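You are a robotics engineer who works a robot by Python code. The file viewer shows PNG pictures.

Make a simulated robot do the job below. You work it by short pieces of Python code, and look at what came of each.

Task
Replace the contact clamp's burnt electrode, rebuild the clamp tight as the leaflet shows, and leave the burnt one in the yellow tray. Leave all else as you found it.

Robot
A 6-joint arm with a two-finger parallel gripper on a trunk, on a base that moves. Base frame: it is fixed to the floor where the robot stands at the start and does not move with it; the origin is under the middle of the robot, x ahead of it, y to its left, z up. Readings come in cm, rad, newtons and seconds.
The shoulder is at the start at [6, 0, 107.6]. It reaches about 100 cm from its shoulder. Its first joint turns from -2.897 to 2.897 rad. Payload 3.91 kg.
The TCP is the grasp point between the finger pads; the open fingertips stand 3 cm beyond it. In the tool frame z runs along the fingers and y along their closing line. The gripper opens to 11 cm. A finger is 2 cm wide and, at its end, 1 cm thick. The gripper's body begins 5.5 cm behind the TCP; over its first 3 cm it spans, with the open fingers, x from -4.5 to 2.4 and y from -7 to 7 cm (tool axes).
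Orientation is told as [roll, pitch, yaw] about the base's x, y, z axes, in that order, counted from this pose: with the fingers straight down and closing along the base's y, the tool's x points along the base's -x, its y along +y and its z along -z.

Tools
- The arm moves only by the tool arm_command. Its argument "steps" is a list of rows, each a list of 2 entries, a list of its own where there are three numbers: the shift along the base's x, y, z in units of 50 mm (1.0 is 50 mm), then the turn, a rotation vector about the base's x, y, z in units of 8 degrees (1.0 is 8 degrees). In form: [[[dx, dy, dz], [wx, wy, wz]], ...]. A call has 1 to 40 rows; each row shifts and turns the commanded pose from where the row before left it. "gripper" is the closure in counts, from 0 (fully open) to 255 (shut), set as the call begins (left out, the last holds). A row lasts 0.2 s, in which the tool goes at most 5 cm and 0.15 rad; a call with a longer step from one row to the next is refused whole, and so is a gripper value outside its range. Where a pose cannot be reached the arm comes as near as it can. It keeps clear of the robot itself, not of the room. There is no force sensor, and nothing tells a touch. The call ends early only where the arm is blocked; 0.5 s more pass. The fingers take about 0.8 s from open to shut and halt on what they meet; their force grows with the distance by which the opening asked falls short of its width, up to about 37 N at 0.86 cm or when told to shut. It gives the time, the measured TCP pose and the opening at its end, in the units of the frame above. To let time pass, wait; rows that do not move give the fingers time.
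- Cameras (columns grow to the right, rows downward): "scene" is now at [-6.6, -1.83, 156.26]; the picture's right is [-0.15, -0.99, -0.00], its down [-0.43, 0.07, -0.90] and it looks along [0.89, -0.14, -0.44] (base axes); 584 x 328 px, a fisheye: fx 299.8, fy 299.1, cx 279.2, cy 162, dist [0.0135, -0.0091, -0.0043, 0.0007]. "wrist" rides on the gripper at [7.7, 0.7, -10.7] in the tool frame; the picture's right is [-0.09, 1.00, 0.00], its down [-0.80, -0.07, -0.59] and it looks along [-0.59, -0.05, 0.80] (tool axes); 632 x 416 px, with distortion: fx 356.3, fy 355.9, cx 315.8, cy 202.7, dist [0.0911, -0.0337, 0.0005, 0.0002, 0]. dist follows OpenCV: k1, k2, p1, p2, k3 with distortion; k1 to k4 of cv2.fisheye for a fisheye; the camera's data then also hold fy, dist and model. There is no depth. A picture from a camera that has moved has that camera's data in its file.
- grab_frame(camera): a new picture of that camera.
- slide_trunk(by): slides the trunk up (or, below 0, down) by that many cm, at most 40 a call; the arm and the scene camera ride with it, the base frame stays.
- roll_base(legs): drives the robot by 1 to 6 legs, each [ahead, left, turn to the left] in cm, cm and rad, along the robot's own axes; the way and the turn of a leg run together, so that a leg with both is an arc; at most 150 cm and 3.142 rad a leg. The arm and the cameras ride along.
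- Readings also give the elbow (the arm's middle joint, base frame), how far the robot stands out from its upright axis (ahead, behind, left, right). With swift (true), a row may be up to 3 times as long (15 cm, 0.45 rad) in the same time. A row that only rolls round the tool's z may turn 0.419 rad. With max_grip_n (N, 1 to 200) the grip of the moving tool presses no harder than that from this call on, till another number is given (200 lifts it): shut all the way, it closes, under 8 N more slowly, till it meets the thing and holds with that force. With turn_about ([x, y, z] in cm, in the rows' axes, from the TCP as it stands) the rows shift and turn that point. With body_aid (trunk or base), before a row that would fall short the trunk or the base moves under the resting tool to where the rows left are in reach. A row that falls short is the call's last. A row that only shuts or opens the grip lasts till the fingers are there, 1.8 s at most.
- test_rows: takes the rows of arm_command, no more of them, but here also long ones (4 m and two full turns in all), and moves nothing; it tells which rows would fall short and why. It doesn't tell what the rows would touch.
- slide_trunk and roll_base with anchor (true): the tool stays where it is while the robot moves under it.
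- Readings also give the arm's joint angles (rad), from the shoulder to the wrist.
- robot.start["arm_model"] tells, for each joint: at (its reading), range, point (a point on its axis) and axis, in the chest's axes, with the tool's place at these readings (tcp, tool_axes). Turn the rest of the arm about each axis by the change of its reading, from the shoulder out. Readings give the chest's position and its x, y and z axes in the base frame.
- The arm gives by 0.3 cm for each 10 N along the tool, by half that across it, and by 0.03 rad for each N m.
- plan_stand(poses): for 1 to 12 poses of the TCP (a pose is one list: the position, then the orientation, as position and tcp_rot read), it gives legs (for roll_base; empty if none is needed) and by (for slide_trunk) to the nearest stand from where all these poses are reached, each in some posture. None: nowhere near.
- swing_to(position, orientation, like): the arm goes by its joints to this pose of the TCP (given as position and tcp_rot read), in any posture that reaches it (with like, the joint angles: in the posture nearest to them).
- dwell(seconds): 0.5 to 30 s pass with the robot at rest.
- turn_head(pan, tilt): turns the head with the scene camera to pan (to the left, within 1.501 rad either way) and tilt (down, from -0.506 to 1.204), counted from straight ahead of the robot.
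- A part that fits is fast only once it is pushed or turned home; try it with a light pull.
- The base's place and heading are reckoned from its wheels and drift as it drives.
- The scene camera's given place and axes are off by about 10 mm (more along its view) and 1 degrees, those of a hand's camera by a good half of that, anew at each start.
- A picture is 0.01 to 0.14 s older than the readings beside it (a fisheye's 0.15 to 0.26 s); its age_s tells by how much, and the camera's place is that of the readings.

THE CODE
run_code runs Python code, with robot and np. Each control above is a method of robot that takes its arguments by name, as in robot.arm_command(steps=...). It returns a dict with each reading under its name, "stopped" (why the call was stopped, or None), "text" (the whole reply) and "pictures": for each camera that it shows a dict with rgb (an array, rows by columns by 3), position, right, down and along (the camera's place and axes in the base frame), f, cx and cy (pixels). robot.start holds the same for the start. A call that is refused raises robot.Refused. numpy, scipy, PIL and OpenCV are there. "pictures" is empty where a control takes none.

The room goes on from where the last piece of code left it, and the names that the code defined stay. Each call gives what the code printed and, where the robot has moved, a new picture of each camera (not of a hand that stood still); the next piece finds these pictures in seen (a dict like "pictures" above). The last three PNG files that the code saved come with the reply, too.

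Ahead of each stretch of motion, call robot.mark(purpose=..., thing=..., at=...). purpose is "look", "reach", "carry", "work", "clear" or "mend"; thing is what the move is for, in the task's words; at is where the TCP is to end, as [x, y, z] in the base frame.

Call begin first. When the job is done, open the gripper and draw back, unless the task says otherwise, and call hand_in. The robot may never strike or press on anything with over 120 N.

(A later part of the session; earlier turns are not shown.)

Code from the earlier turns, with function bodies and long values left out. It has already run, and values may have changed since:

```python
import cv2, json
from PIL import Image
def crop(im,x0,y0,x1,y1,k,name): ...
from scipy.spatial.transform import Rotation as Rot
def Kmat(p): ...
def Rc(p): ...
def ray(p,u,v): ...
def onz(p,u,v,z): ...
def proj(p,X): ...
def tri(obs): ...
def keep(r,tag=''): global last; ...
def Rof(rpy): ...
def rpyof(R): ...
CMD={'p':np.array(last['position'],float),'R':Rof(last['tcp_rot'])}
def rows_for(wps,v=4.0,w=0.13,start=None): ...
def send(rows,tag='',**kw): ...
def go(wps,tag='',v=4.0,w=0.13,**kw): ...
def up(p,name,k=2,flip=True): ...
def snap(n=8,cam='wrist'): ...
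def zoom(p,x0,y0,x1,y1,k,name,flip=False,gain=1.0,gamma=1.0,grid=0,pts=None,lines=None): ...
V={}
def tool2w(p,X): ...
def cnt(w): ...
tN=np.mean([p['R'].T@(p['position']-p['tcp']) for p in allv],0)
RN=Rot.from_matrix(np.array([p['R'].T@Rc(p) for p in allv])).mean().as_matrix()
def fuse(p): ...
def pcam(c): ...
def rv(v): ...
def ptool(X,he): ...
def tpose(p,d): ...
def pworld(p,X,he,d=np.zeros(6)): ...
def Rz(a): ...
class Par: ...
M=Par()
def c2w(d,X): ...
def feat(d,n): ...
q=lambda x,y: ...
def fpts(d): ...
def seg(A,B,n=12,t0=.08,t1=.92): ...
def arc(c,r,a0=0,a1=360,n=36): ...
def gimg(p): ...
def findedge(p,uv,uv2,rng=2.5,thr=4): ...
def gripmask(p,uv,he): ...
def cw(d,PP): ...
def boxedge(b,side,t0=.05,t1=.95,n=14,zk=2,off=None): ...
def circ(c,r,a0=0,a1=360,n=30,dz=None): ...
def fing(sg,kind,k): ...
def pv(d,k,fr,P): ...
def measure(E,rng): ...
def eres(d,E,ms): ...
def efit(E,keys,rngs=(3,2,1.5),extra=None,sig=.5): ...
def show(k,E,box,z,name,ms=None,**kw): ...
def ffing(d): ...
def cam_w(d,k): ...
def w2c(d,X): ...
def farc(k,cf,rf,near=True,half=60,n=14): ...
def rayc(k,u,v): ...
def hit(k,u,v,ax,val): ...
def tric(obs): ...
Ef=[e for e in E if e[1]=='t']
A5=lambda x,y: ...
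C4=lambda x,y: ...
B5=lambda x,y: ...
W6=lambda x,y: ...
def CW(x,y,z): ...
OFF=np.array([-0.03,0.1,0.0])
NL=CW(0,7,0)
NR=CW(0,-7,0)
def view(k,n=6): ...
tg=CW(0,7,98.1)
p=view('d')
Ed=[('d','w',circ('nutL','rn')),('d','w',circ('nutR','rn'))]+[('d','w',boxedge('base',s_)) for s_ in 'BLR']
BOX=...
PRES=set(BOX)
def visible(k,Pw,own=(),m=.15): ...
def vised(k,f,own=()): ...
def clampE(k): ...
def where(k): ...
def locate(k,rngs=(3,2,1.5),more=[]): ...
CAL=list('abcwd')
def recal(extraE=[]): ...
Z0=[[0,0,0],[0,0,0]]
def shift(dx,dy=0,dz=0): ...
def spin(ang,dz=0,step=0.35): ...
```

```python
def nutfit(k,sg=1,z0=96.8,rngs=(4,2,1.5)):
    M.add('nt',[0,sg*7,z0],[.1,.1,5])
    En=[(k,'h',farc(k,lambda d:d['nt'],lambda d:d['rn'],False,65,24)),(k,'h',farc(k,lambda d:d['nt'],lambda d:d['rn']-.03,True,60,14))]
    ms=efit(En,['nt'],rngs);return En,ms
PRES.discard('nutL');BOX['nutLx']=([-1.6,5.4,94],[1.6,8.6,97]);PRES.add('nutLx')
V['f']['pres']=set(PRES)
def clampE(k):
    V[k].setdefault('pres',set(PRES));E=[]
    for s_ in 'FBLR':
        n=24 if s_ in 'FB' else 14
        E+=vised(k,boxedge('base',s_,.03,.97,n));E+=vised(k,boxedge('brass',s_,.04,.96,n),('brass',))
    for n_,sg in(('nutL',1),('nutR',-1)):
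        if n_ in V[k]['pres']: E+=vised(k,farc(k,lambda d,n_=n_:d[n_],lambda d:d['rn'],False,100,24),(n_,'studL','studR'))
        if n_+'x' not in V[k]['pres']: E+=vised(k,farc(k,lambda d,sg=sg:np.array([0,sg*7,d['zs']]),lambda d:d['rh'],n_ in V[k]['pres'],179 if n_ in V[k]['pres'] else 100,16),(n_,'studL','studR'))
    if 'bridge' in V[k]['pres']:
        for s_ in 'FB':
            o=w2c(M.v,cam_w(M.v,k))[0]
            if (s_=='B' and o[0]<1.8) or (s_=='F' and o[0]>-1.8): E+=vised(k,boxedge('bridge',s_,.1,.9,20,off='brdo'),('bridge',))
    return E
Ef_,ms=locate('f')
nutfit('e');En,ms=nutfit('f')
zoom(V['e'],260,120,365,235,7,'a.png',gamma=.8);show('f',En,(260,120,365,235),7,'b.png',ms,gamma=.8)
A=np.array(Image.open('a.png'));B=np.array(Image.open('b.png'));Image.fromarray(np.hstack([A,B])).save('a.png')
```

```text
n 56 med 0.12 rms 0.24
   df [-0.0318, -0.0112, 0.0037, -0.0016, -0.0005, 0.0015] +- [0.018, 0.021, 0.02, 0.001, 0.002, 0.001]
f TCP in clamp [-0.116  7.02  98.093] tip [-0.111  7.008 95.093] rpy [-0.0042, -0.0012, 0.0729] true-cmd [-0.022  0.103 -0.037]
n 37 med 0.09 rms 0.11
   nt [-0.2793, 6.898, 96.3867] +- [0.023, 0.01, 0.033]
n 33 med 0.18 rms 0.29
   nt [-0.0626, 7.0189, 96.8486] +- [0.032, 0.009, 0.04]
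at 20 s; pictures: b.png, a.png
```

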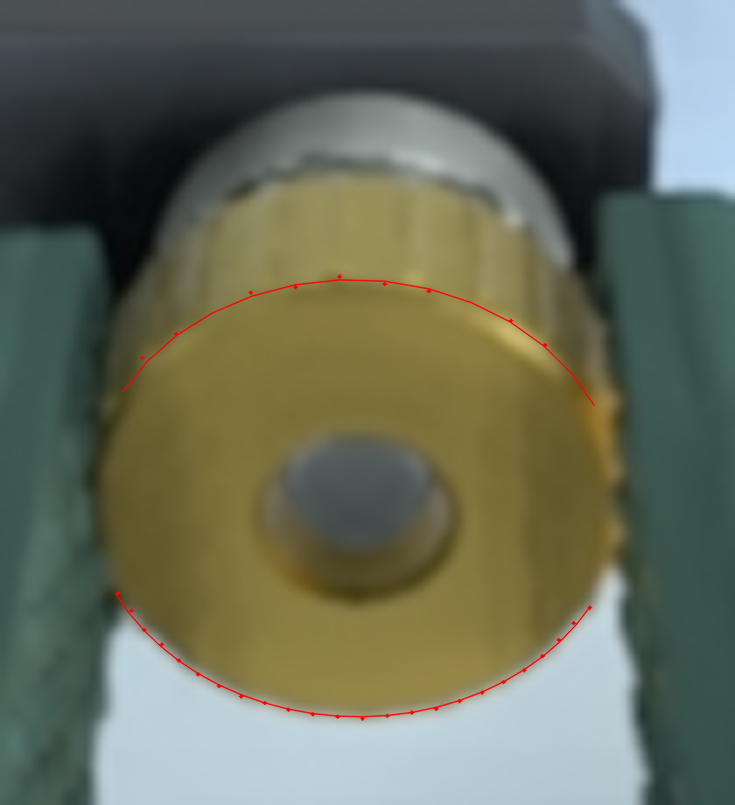

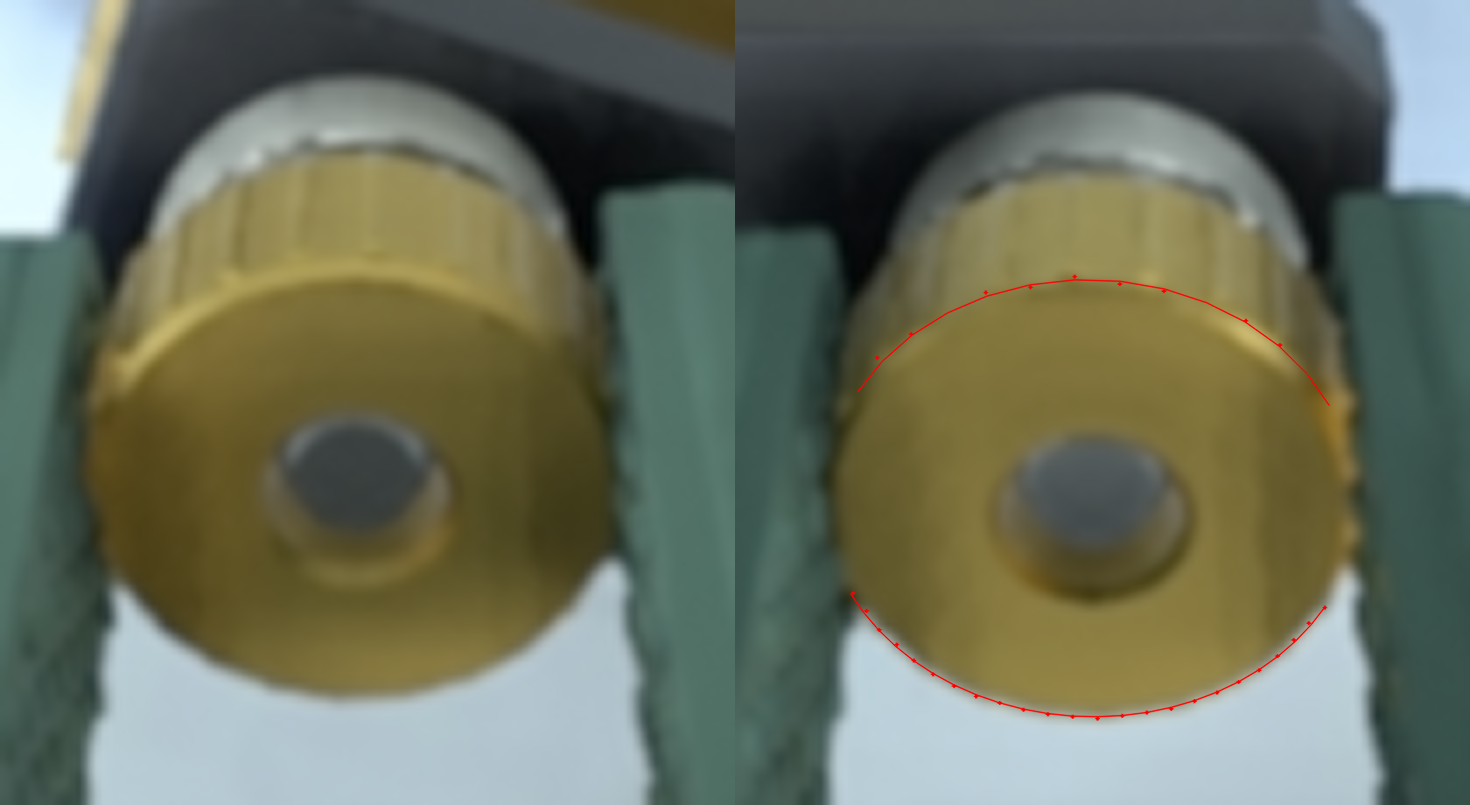

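```python
view('f2',24);V['f2']['pres']=set(PRES);M.v['df2']=M.v['df'].copy()
def unwrap(k,sg,r,z0,z1,half=80):
    o=w2c(M.v,cam_w(M.v,k))[0]-[0,sg*7,0];a0=np.arctan2(o[1],o[0])
    A,Z=np.meshgrid(a0+np.radians(np.linspace(-half,half,640)),np.linspace(z1,z0,200))
    P=np.stack([r*np.cos(A),sg*7+r*np.sin(A),Z],-1).reshape(-1,3)
    uv=pv(M.v,k,'w',c2w(M.v,P)).reshape(200,640,2).astype(np.float32)
    return cv2.remap(V[k]['f32'].astype(np.float32),uv[...,0],uv[...,1],cv2.INTER_CUBIC)
ims=[unwrap(k,1,1.6,94.5,97.3) for k in('d','e','f2')]
out=np.vstack([np.clip((i-i.mean())/i.std()*60+128,0,255) for i in ims]).astype(np.uint8)
Image.fromarray(cv2.resize(out,None,fx=2,fy=2)).save('a.png')
def nutz(k,sg=1,z0=96.8,rngs=(4,2,1.5)):
    M.add('nz',z0);M.add('nz2',z0-1.25)
    En=[(k,'h',farc(k,lambda d:np.array([0,sg*7,d['nz']]),lambda d:d['rn'],False,60,24)),(k,'h',farc(k,lambda d:np.array([0,sg*7,d['nz2']]),lambda d:d['rn'],True,35,14))]
    ms=efit(En,['nz','nz2'],rngs);return En,ms
for k in('c','d','e','f2'):print(k);nutz(k)
```

```text
c
n 36 med 0.11 rms 0.45
   nz 96.7464 +- 0.011
   nz2 95.4231 +- 0.033
d
n 36 med 0.14 rms 0.37
   nz 96.7357 +- 0.008
   nz2 95.295 +- 0.018
e
n 36 med 0.19 rms 0.41
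   nz 96.7321 +- 0.008
   nz2 95.3006 +- 0.019
f2
n 31 med 0.18 rms 0.38
   nz 96.7776 +- 0.009
   nz2 95.5522 +- 0.025
at 20 s; pictures: a.png
```

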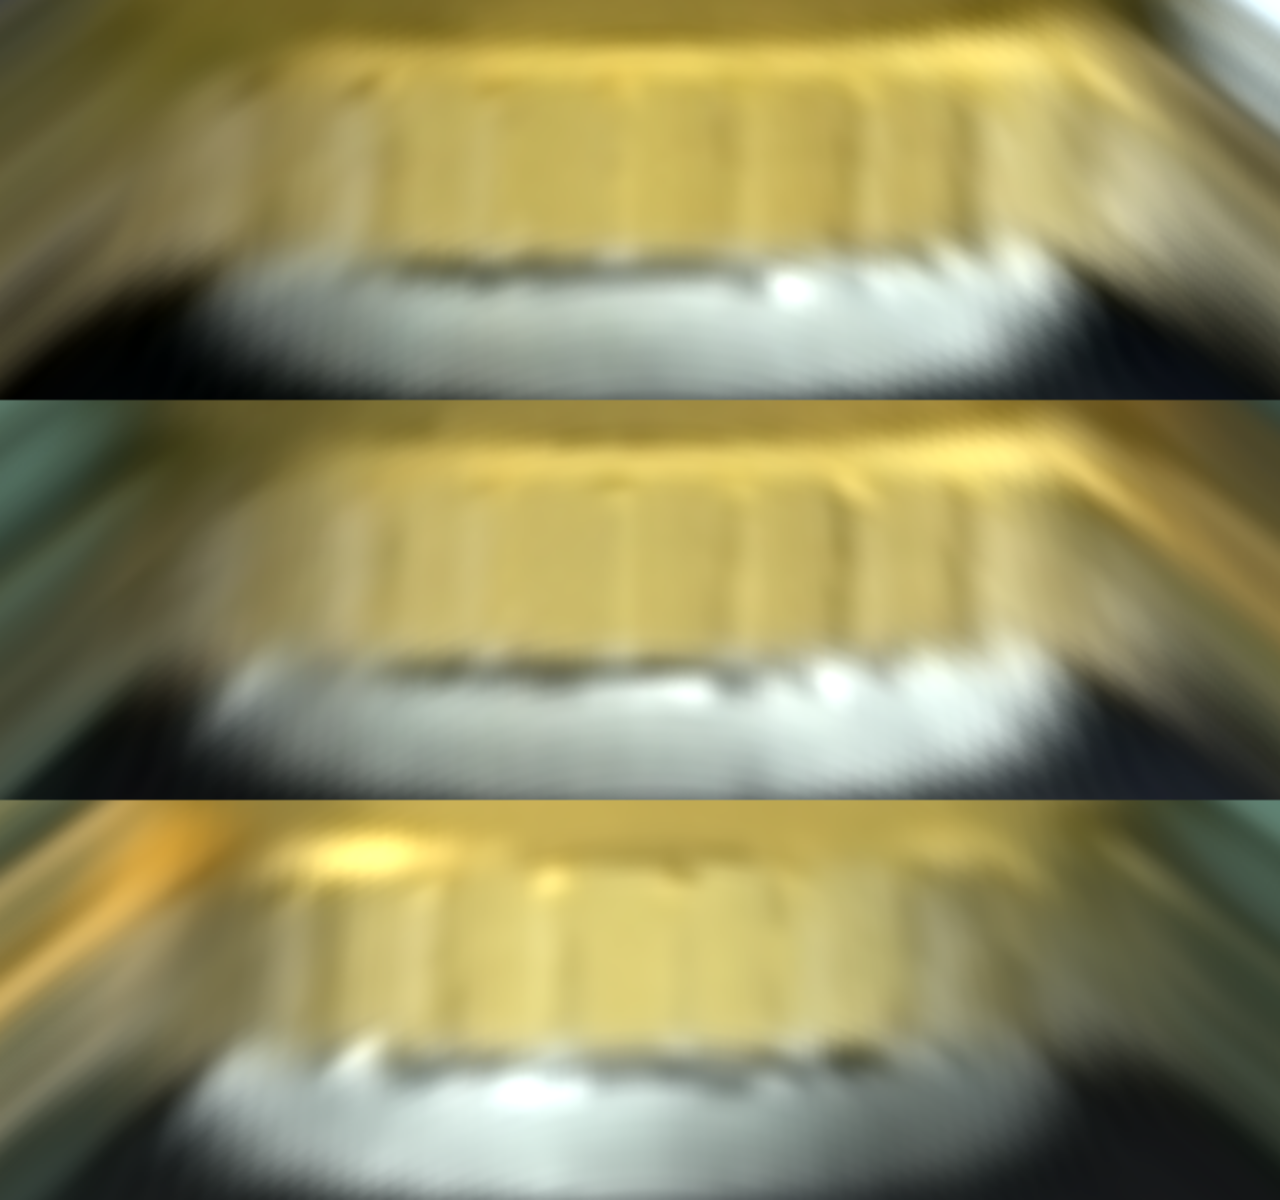

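```python
r=send(spin(3.01,0.08),'turn2')
view('g',12);V['g']['pres']=set(PRES)
locate('g');nutz('g')
ims=[unwrap(k,1,1.6,94.5,97.3) for k in('e','f2','g')]
out=np.vstack([np.clip((i-i.mean())/i.std()*60+128,0,255) for i in ims]).astype(np.uint8)
Image.fromarray(cv2.resize(out,None,fx=2,fy=2)).save('a.png')
def side(ks,box,z,name,**kw):
    o=[]
    for k in ks: zoom(V[k],*box,z,'/tmp/t.png',**kw);o.append(np.array(Image.open('/tmp/t.png')))
    Image.fromarray(np.hstack(o)).save(name)
side(['e','g'],(260,120,365,235),7,'b.png',gamma=.8)
```

```text
turn2 t 22.3 pos [75.01, -0.82, 98.13] rot [-0.004, 0.001, -2.97] open 3.04 stop None q [-0.22, 0.682, 0.0, 1.522, 0.005, 0.935, -2.873]
   err [ 0.222  0.12  -0.08 ] [0.004, -0.0, 0.003]
n 57 med 0.17 rms 0.34
   dg [0.0488, 0.0417, 0.0239, -0.0017, 0.0002, -0.0003] +- [0.019, 0.022, 0.02, 0.002, 0.002, 0.001]
g TCP in clamp [ 0.124  7.005 98.156] tip [ 0.125  7.014 95.156] rpy [-0.003, 0.0001, 3.0842] true-cmd [ 0.216  0.143 -0.054]
n 36 med 0.17 rms 0.23
   nz 96.8298 +- 0.009
   nz2 95.3742 +- 0.016
at 22 s; pictures: scene, wrist, a.png, t.png, b.png
```

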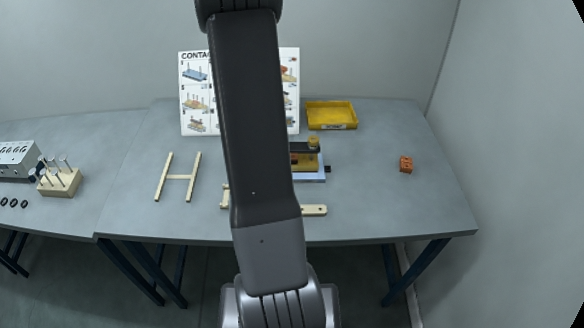

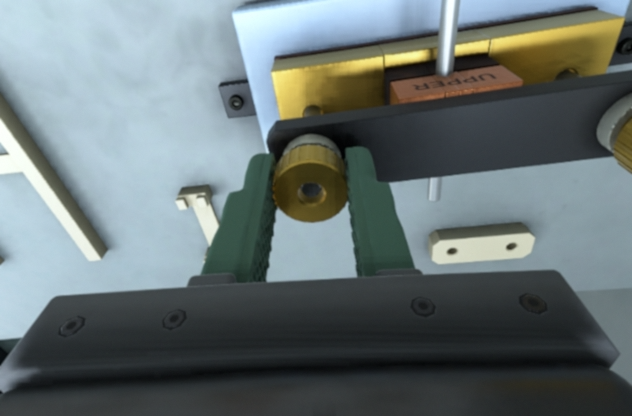

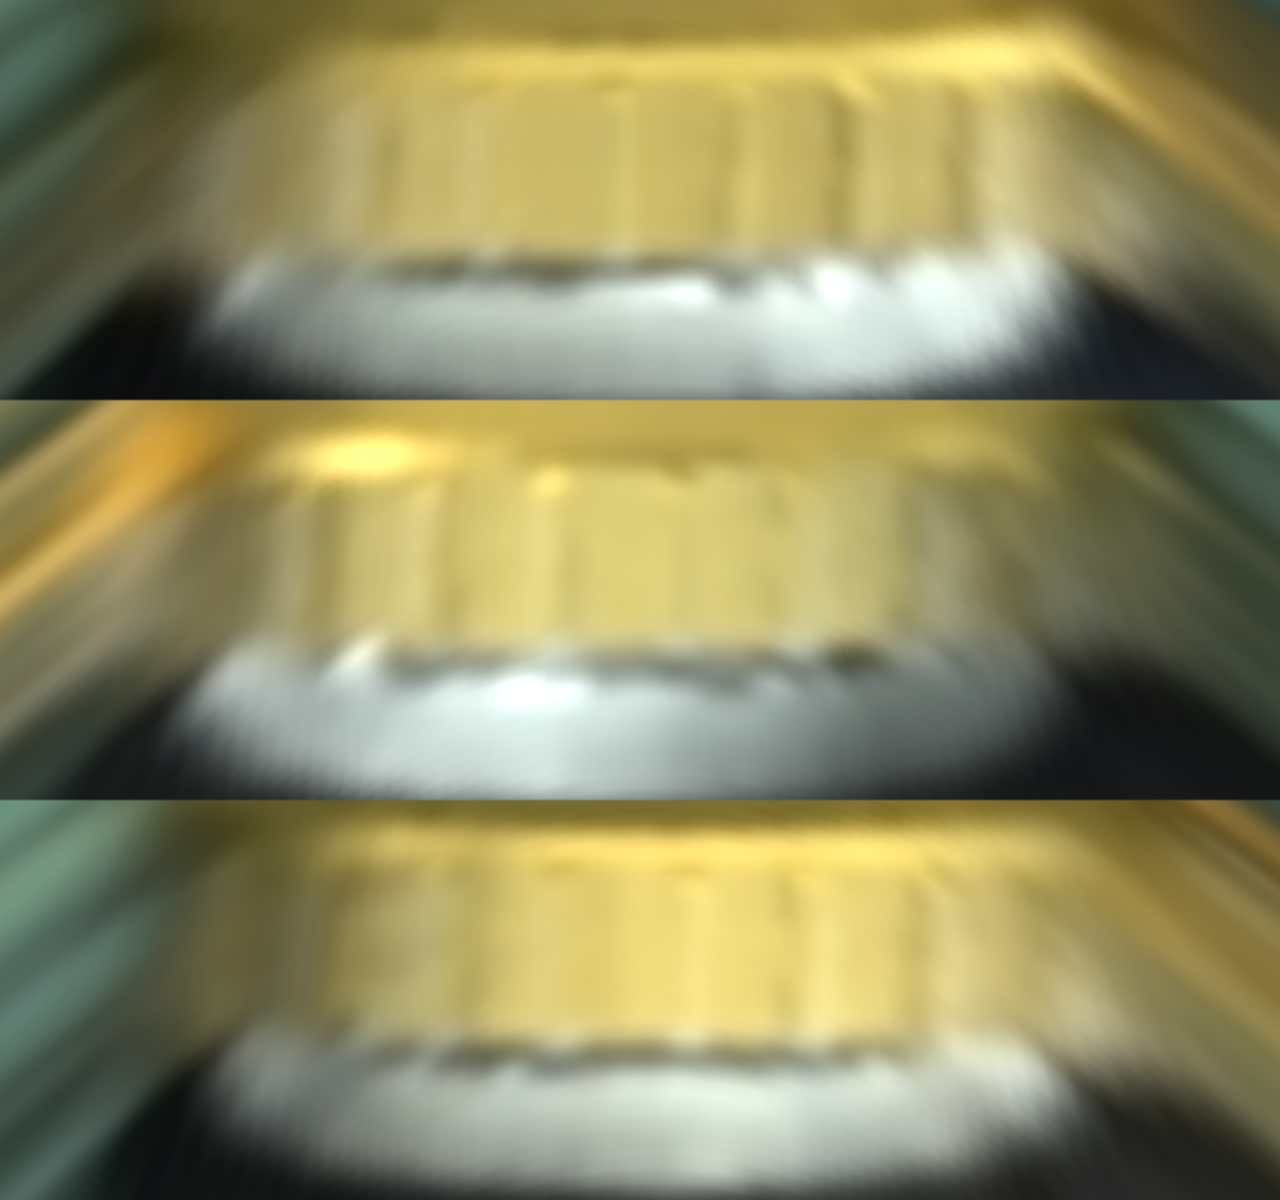

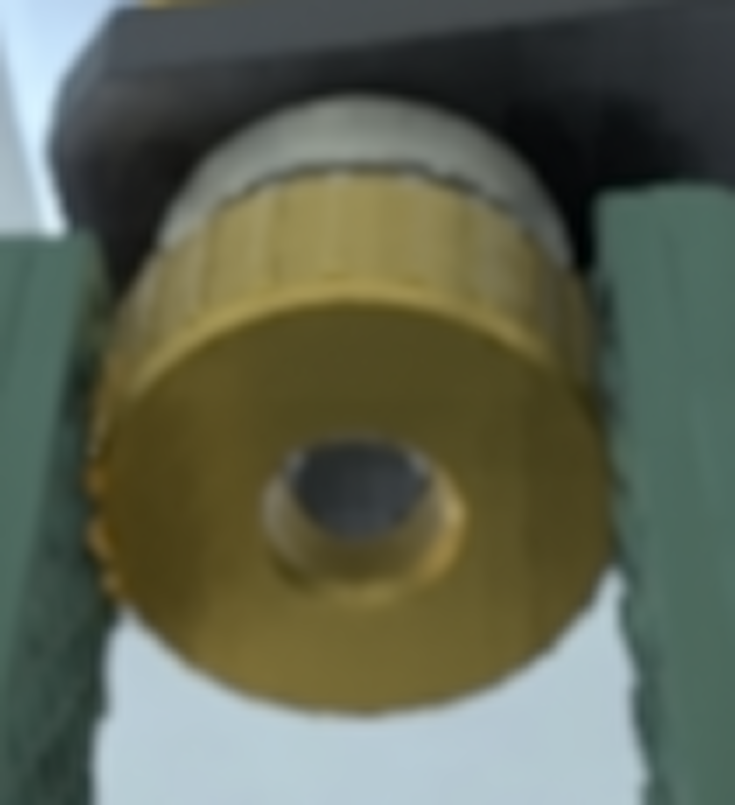

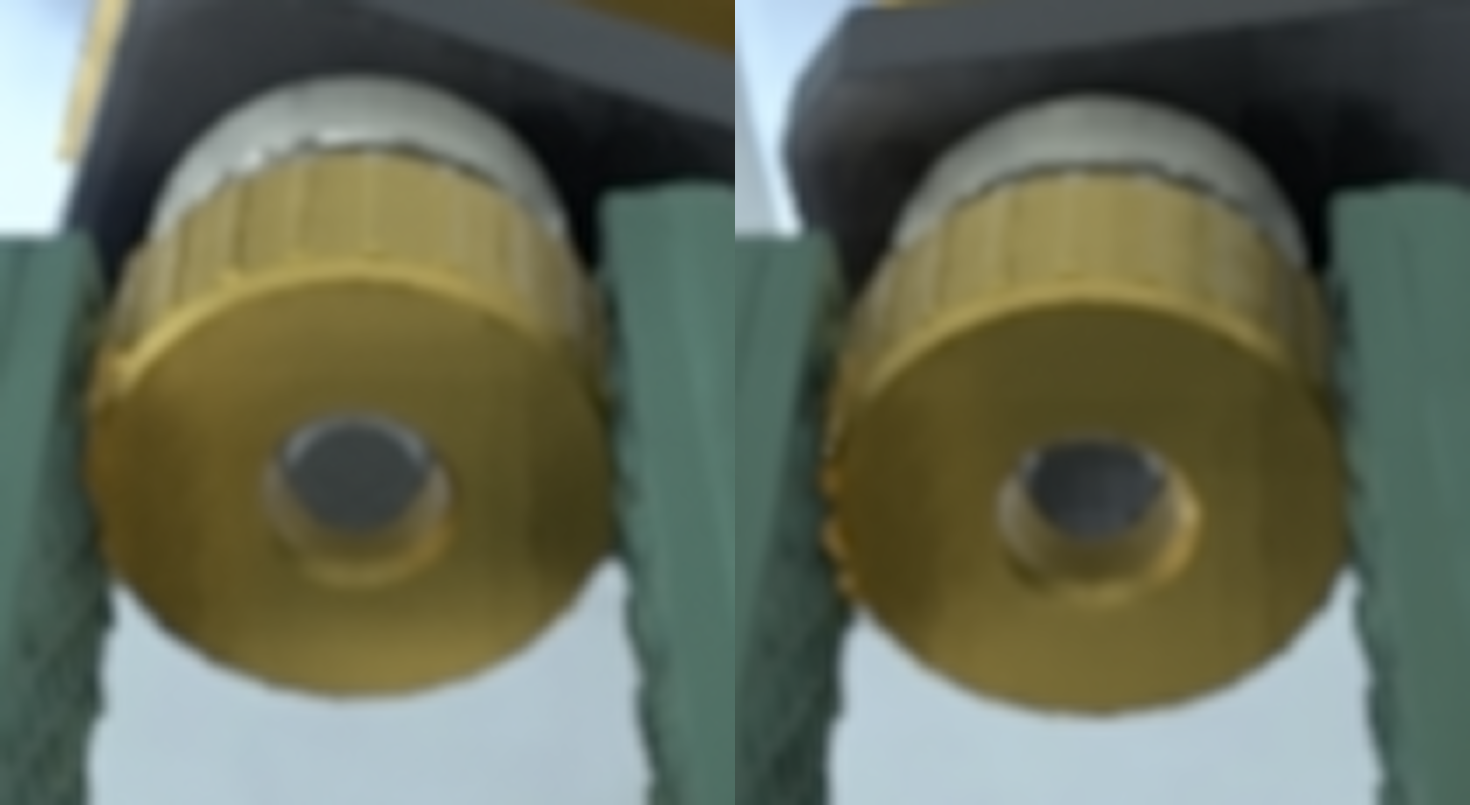

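```python
def side(ks,box,z,name,**kw):
    import io
    o=[]
    for k in ks:
        b=io.BytesIO();b.name='x.png';zoom(V[k],*box,z,b,**kw);b.seek(0);o.append(np.array(Image.open(b)))
    Image.fromarray(np.hstack(o)).save(name)
def spin(ang,dz=0,step=0.41,dxy=(0,0)):
    n=int(np.ceil(abs(ang)/step-1e-9));return [[[dxy[0]/n/5,dxy[1]/n/5,dz/n/5],[0,0,ang/n/np.radians(8)]] for i in range(n)]
print(CMD['p'])
robot.mark(purpose="work",thing="left thumb nut",at=list(CW(0,7,98.4)))
r=send([Z0]+spin(-5.74,-0.05),'back',gripper=cnt(4.4))
r=send([Z0]+spin(5.74,0.35),'fwd',gripper=255)
view('h',6);locate('h');nutz('h',z0=96.95)
side(['g','h'],(260,120,365,235),7,'b.png',gamma=.8)
```

```text
[74.788 -0.94  98.21 ]
back t 26.3 pos [74.89, -0.9, 98.28] rot [0.004, 0.001, -2.433] open 4.46 stop None q [-0.223, 0.681, 0.0, 1.525, -0.002, 0.934, 2.88]
   err [0.102 0.04  0.12 ] [-0.002, -0.003, -0.003]
fwd t 30.2 pos [74.93, -0.81, 98.37] rot [0.003, -0.002, -2.974] open 3.02 stop None q [-0.223, 0.679, 0.0, 1.522, -0.002, 0.942, -2.862]
   err [ 0.142  0.13  -0.14 ] [-0.003, 0.001, -0.001]
n 56 med 0.14 rms 0.33
   dh [0.0633, -0.0231, -0.0262, -0.0024, 0.0004, -0.0009] +- [0.019, 0.021, 0.02, 0.002, 0.002, 0.001]
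h TCP in clamp [-0.017  7.053 98.373] tip [-0.026  7.039 95.373] rpy [0.0047, -0.0026, 3.0785] true-cmd [ 0.067  0.157 -0.137]
n 36 med 0.32 rms 0.45
   nz 96.9594 +- 0.01
   nz2 95.6902 +- 0.018
at 30 s; pictures: scene, wrist, b.png
```

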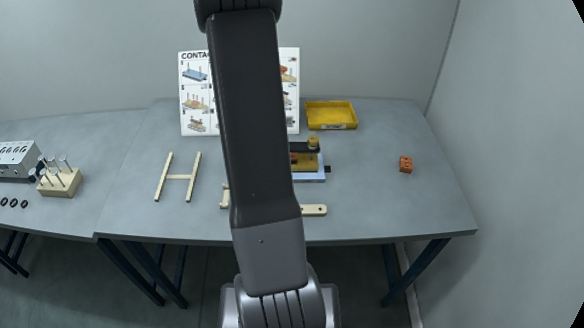

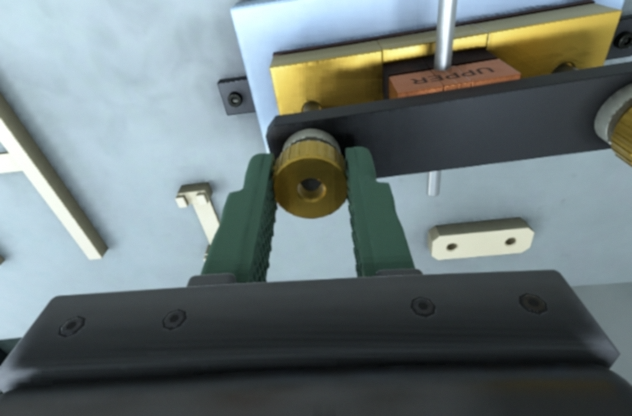

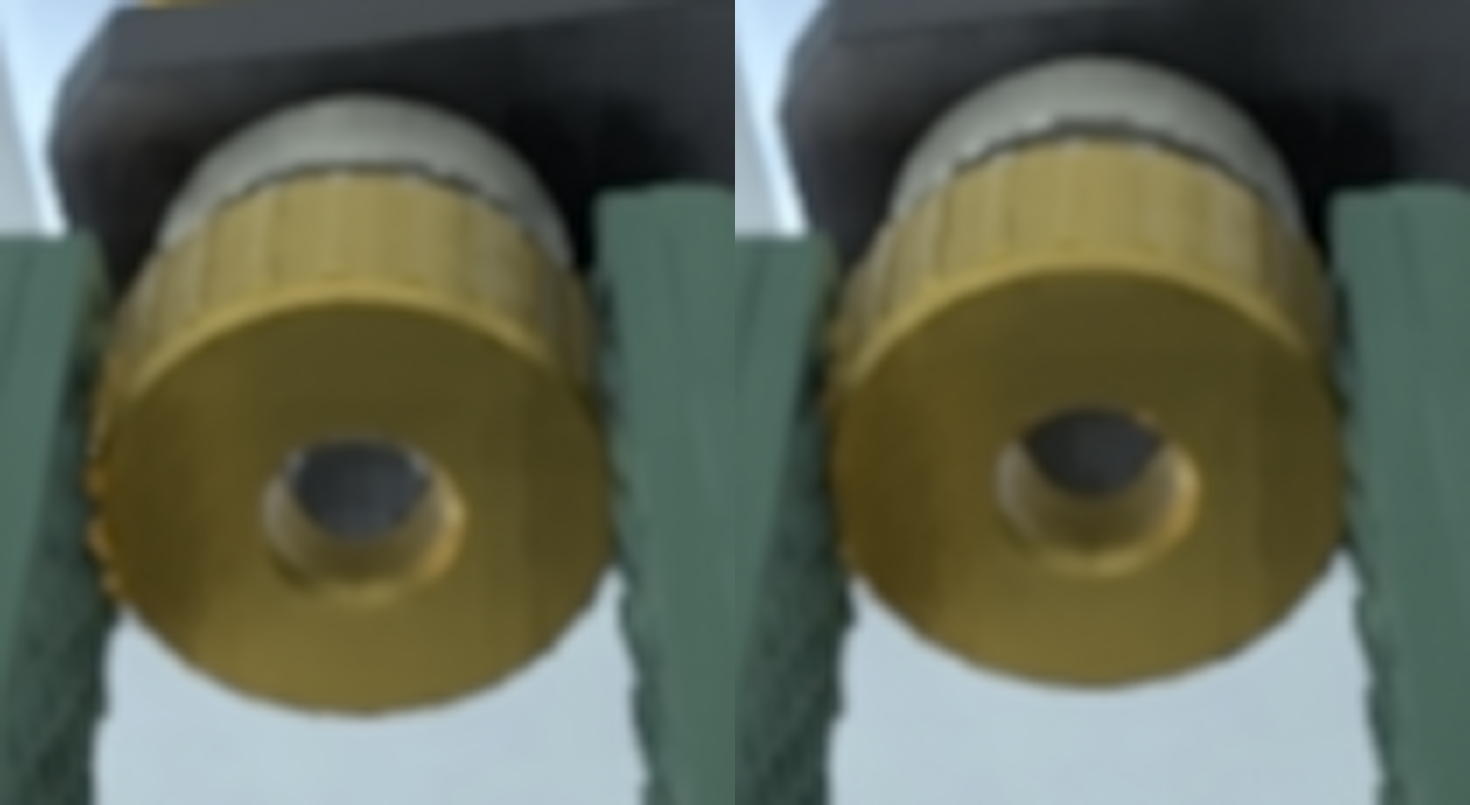

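```python
import contextlib,io
@contextlib.contextmanager
def quiet():
    with contextlib.redirect_stdout(io.StringIO()): yield
PITCH=0.125
def nutheight(k,sg,z0):
    with quiet():
        view(k,4);locate(k);nutz(k,sg,z0=z0,rngs=(6,3,1.5))
    return float(M.v['nz'])
def unscrew(sg,z,nmax,ang=5.74,pull=.33):
    for i in range(nmax):
        zc=z+1.3
        send([Z0]+spin(-ang,zc-CMD['p'][2]),'back',gripper=cnt(4.4))
        rise=PITCH*ang/2/np.pi
        r=send([Z0]+spin(ang,rise+pull),'fwd',gripper=255)
        zn=nutheight('h',sg,z+rise);print('  nut top',round(zn,3),'rise',round(zn-z,3))
        free=zn-z>rise+.1;z=zn
        if free or r['stopped']:print('FREE?');break
    return z
zL=unscrew(1,96.96,3)
side(['g','h'],(260,120,365,235),7,'b.png',gamma=.8)
```

```text
back t 34.1 pos [74.84, -0.78, 98.28] rot [0.002, -0.004, -2.434] open 4.45 stop None q [-0.222, 0.681, 0.0, 1.524, -0.002, 0.937, 2.88]
   err [0.052 0.16  0.02 ] [-0.004, 0.002, -0.004]
fwd t 38.0 pos [74.82, -0.87, 98.48] rot [0.0, -0.004, -2.973] open 3.04 stop None q [-0.223, 0.677, 0.0, 1.524, 0.0, 0.942, -2.864]
   err [ 0.032  0.07  -0.224] [-0.001, 0.004, 0.0]
  nut top 97.103 rise 0.143
back t 41.8 pos [74.96, -0.97, 98.39] rot [0.0, 0.004, -2.434] open 4.44 stop None q [-0.22, 0.677, 0.0, 1.522, 0.002, 0.937, 2.876]
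   err [ 0.172 -0.03  -0.013] [0.003, -0.003, -0.004]
fwd t 45.4 pos [74.93, -0.8, 98.76] rot [-0.002, -0.001, -2.972] open 3.04 stop None q [-0.222, 0.672, 0.0, 1.522, 0.002, 0.944, -2.866]
   err [ 0.142  0.14  -0.087] [0.002, 0.001, 0.001]
  nut top 97.24 rise 0.137
back t 49.3 pos [74.93, -0.69, 98.59] rot [-0.001, -0.001, -2.434] open 4.46 stop None q [-0.222, 0.677, 0.0, 1.52, 0.0, 0.946, 2.88]
   err [0.142 0.25  0.05 ] [0.0, 0.001, -0.004]
fwd t 53.2 pos [74.8, -0.77, 98.9] rot [0.006, -0.001, -2.977] open 3.03 stop None q [-0.225, 0.67, 0.0, 1.518, -0.005, 0.953, -2.854]
   err [ 0.012  0.17  -0.084] [-0.006, -0.0, -0.004]
  nut top 97.612 rise 0.372
FREE?
at 53 s; pictures: scene, wrist, b.png
```

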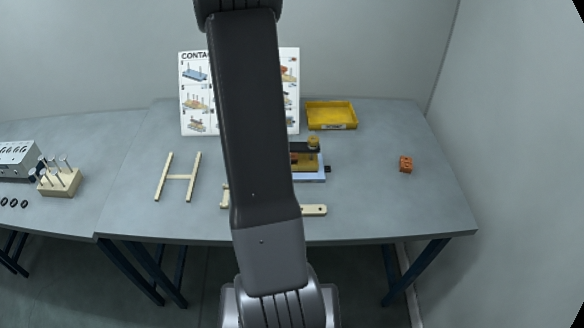

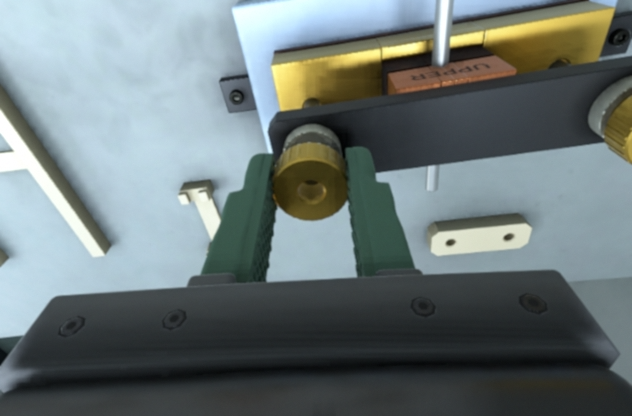

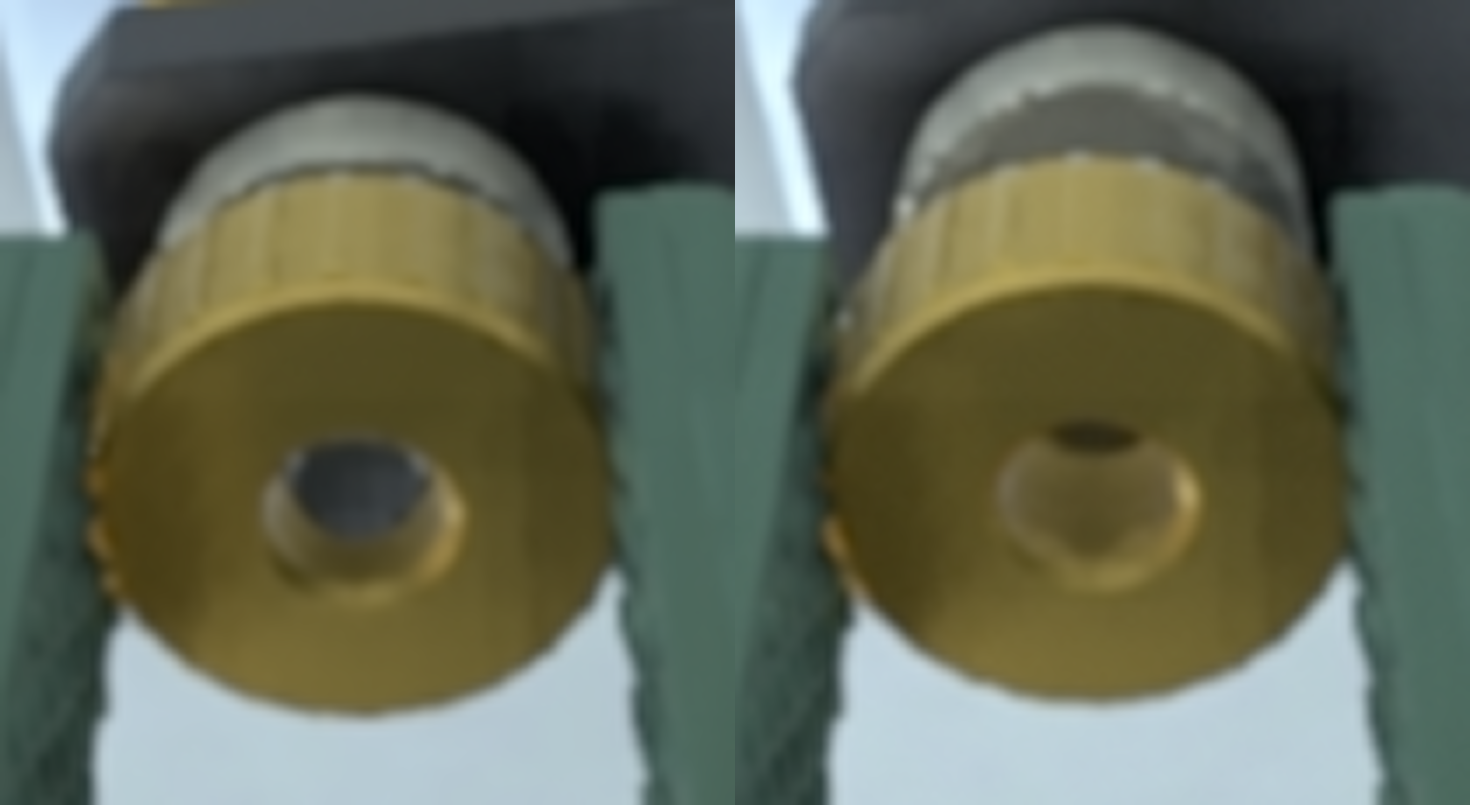

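```python
zoom(V['b'],95,115,175,225,9,'a.png',grid=10);zoom(V['g'],415,210,545,275,9,'b.png',grid=10);zoom(V['d'],95,110,175,230,9,'c.png',grid=10)
print('pinblock',tric([('b',128.5,153.5),('g',452,251.3),('w',400,46)]),tric([('b',139,197.5),('g',512,246),('w',352.3,50.3)]))
print('cradle',hit('d',137,172,2,85),hit('c',154,168,2,85))
print('H',hit('a',560,152,2,85.2),hit('g',95,260,2,85.2))
print('new el',hit('w',134.5,181,2,86.5))
```

```text
pinblock (array([-15.963,  -3.438,  85.465]), [[0.7, 0.3], [-0.4, 0.4], [-0.1, -0.2]]) (array([-15.935,  -8.464,  85.452]), [[0.7, 0.3], [-0.9, 0.6], [-0.3, -0.1]])
cradle [-10.506  17.707  85.   ] [-10.465  17.932  85.   ]
H [ 6.976 29.037 85.2  ] [-12.918  28.953  85.2  ]
new el [ -0.761 -38.145  86.5  ]
at 53 s; pictures: a.png, b.png, c.png
```

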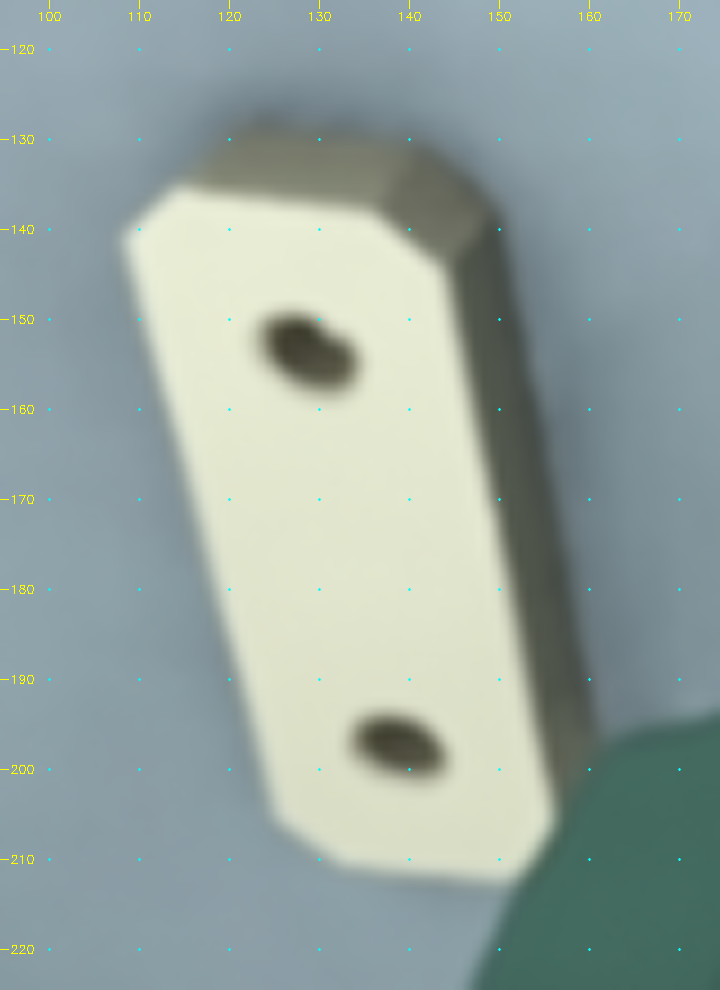

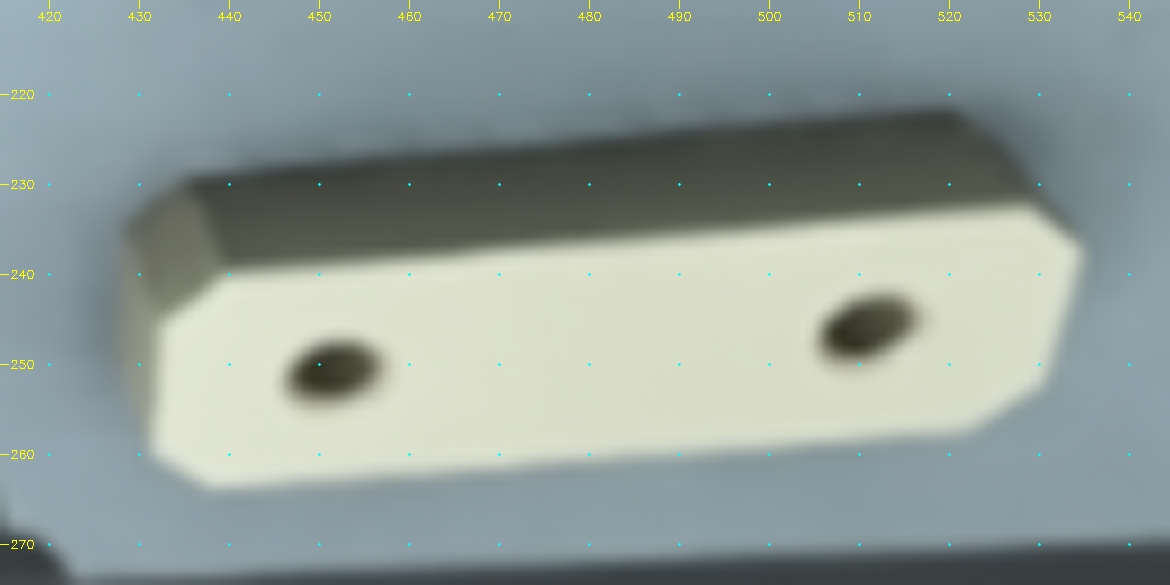

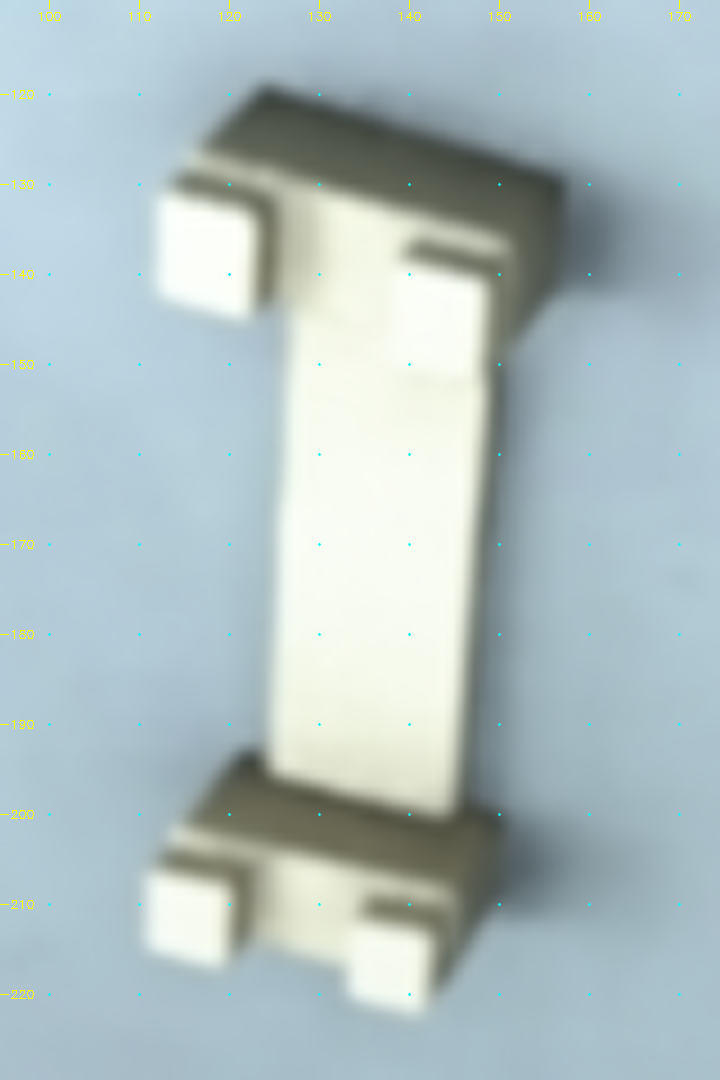

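```python
YC=float(M.v['C'][2]);TZ=84.25
YAW={'v':3.31}
def yaw_now():
    y=rpyof(CMD['R'])[2];return y+2*np.pi*np.round((YAW['v']-y)/2/np.pi)
OFF=np.array([0.08,0.12,0.0])
def rows_c(wps,v=3.5,w=0.3):
    """waypoints in the clamp frame (x,y,z,yaw[,v]); tool upright; yaw unwrapped"""
    p=CMD['p'].copy();y=yaw_now();rows=[]
    for wp in wps:
        P=CW(*wp[:3])-OFF;Y=y if wp[3] is None else wp[3]+YC;vv=wp[4] if len(wp)>4 else v
        n=max(1,int(np.ceil(max(np.linalg.norm(P-p)/vv,abs(Y-y)/w)-1e-9)))
        rows+=[[list((P-p)/n/5),[0,0,(Y-y)/n/np.radians(8)]] for i in range(n)];p=P;y=Y
    return rows,y
def goc(wps,tag='',v=3.5,w=0.3,pre=[],post=[],**kw):
    rows,y=rows_c(wps,v,w)
    r=send(pre+rows+post,tag,**kw);YAW['v']=y
    print('   in clamp frame',w2c(M.v,r['position'])[0]);return r
def mark(pu,th,x,y,z): robot.mark(purpose=pu,thing=th,at=[round(float(a),2) for a in CW(x,y,z)])
print(rpyof(CMD['R']),yaw_now())
mark("carry","left thumb nut",-12,8,87.55)
wps=[(0,7,101.5,None,1.0),(-5,7.5,101,2.2),(-10.5,8,97,1.2),(-12,8,89.5,0.0),(-12,8,87.6,0.0,0.6)]
try: r=goc(wps,'nutL down')
except robot.Refused as ex:
    print(ex); r=goc(wps,'nutL down',w=.148)
PRES.discard('nutLx')
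view('i');up(V['i'],'a.png',flip=False)
```

```text
[ 0.     0.    -2.973] 3.309999999999999
row 4 steps farther than a row can; nothing moved
nutL down t 59.4 pos [63.05, -2.71, 87.66] rot [-0.002, 0.003, 0.227] open 3.03 stop None q [-0.314, 0.747, 0.0, 1.923, -0.007, 0.475, 0.316]
   err [ 0.159 -0.001  0.06 ] [-0.003, 0.002, -0.003]
   in clamp frame [-11.95    7.864  87.66 ]
at 59 s; pictures: scene, wrist, a.png
```

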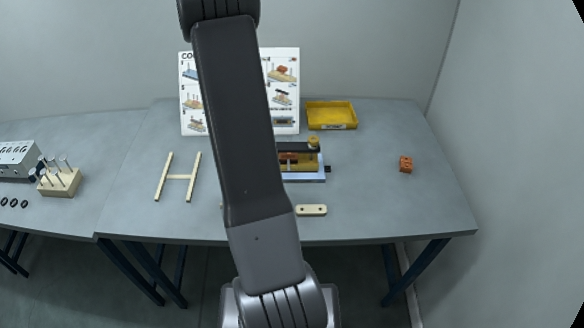

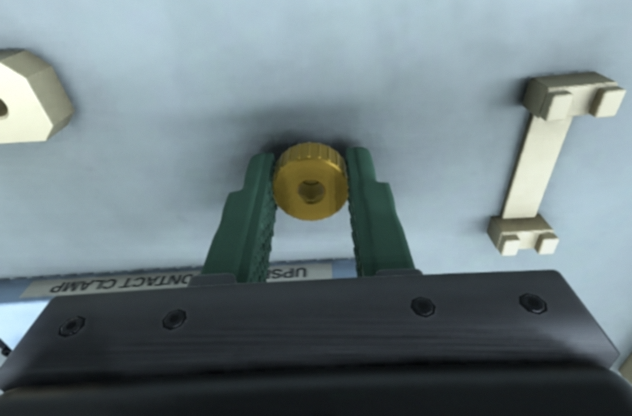

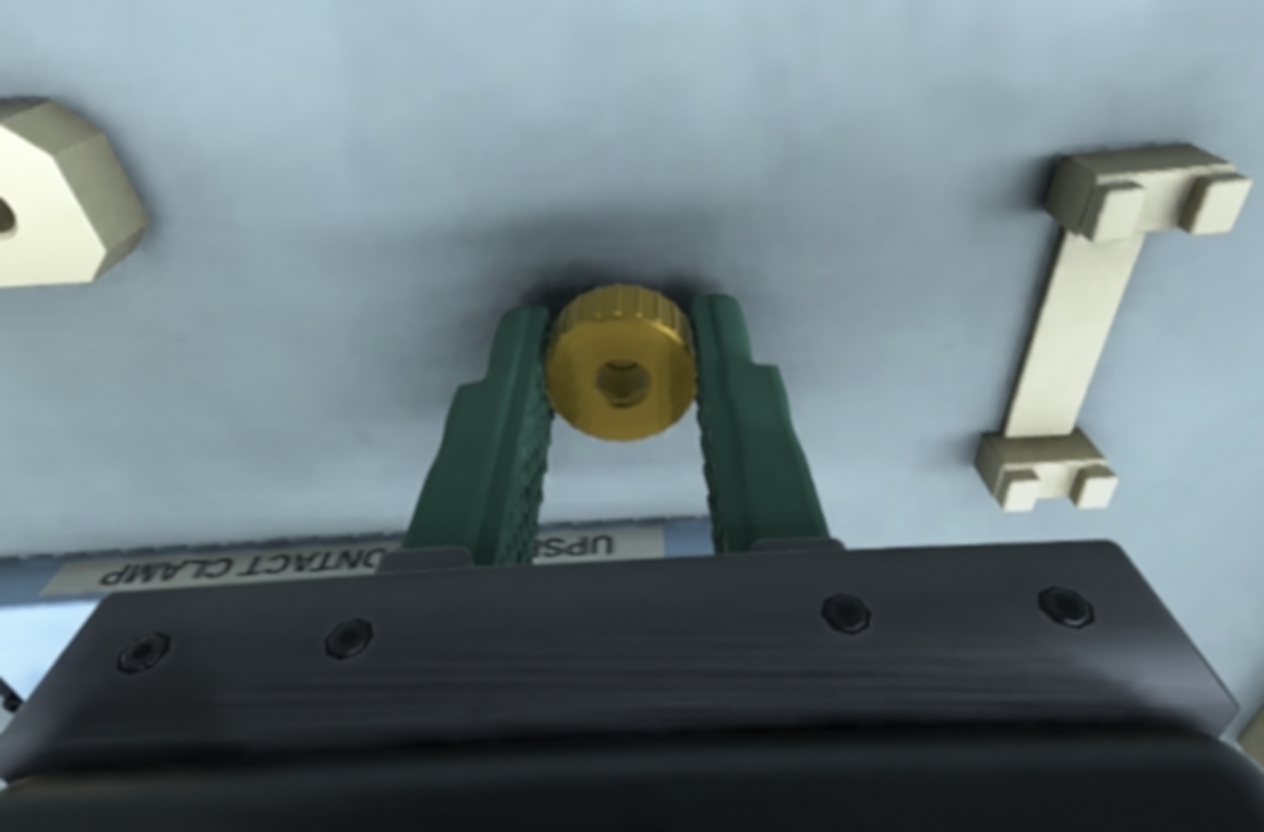

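```python
PARK={'nutL':(-11.95,7.9)}
mark("clear","left thumb nut",-12,8,92)
r=send([shift(0,0,-.12),Z0,Z0,Z0],'release',gripper=cnt(4.6))
view('i2',4)
mark("reach","right thumb nut",0,-7,98.1)
r=goc([(-12,8,92,-0.2,2.2),(-9,3,101,-1.3),(0,-7,102,-2.6),(0,-7,100.5,-2.94)],'to nutR',w=.148)
view('j');E_,ms=locate('j');show('j',E_,(0,0,632,300),2.4,'a.png',ms)
```

```text
release t 60.3 pos [63.08, -2.53, 87.61] rot [-0.004, 0.005, 0.227] open 4.66 stop None q [-0.316, 0.75, 0.0, 1.923, -0.007, 0.473, 0.318]
   err [0.189 0.179 0.13 ] [-0.005, 0.004, -0.003]
to nutR t 65.4 pos [78.17, -14.4, 100.56] rot [-0.001, 0.004, -2.715] open 4.66 stop None q [0.059, 0.661, 0.0, 1.477, 0.002, 1.0, 2.876]
   err [0.179 0.183 0.06 ] [0.003, -0.003, -0.005]
   in clamp frame [  0.11   -6.962 100.56 ]
n 97 med 0.24 rms 0.42
   dj [0.0352, -0.0191, -0.0581, -0.0031, -0.0003, -0.0004] +- [0.016, 0.012, 0.017, 0.001, 0.001, 0.001]
j TCP in clamp [  0.109  -7.005 100.483] tip [ 0.117 -7.01  97.483] rpy [0.0021, 0.0021, -2.9444] true-cmd [ 0.188  0.14  -0.017]
at 65 s; pictures: scene, wrist, a.png
```

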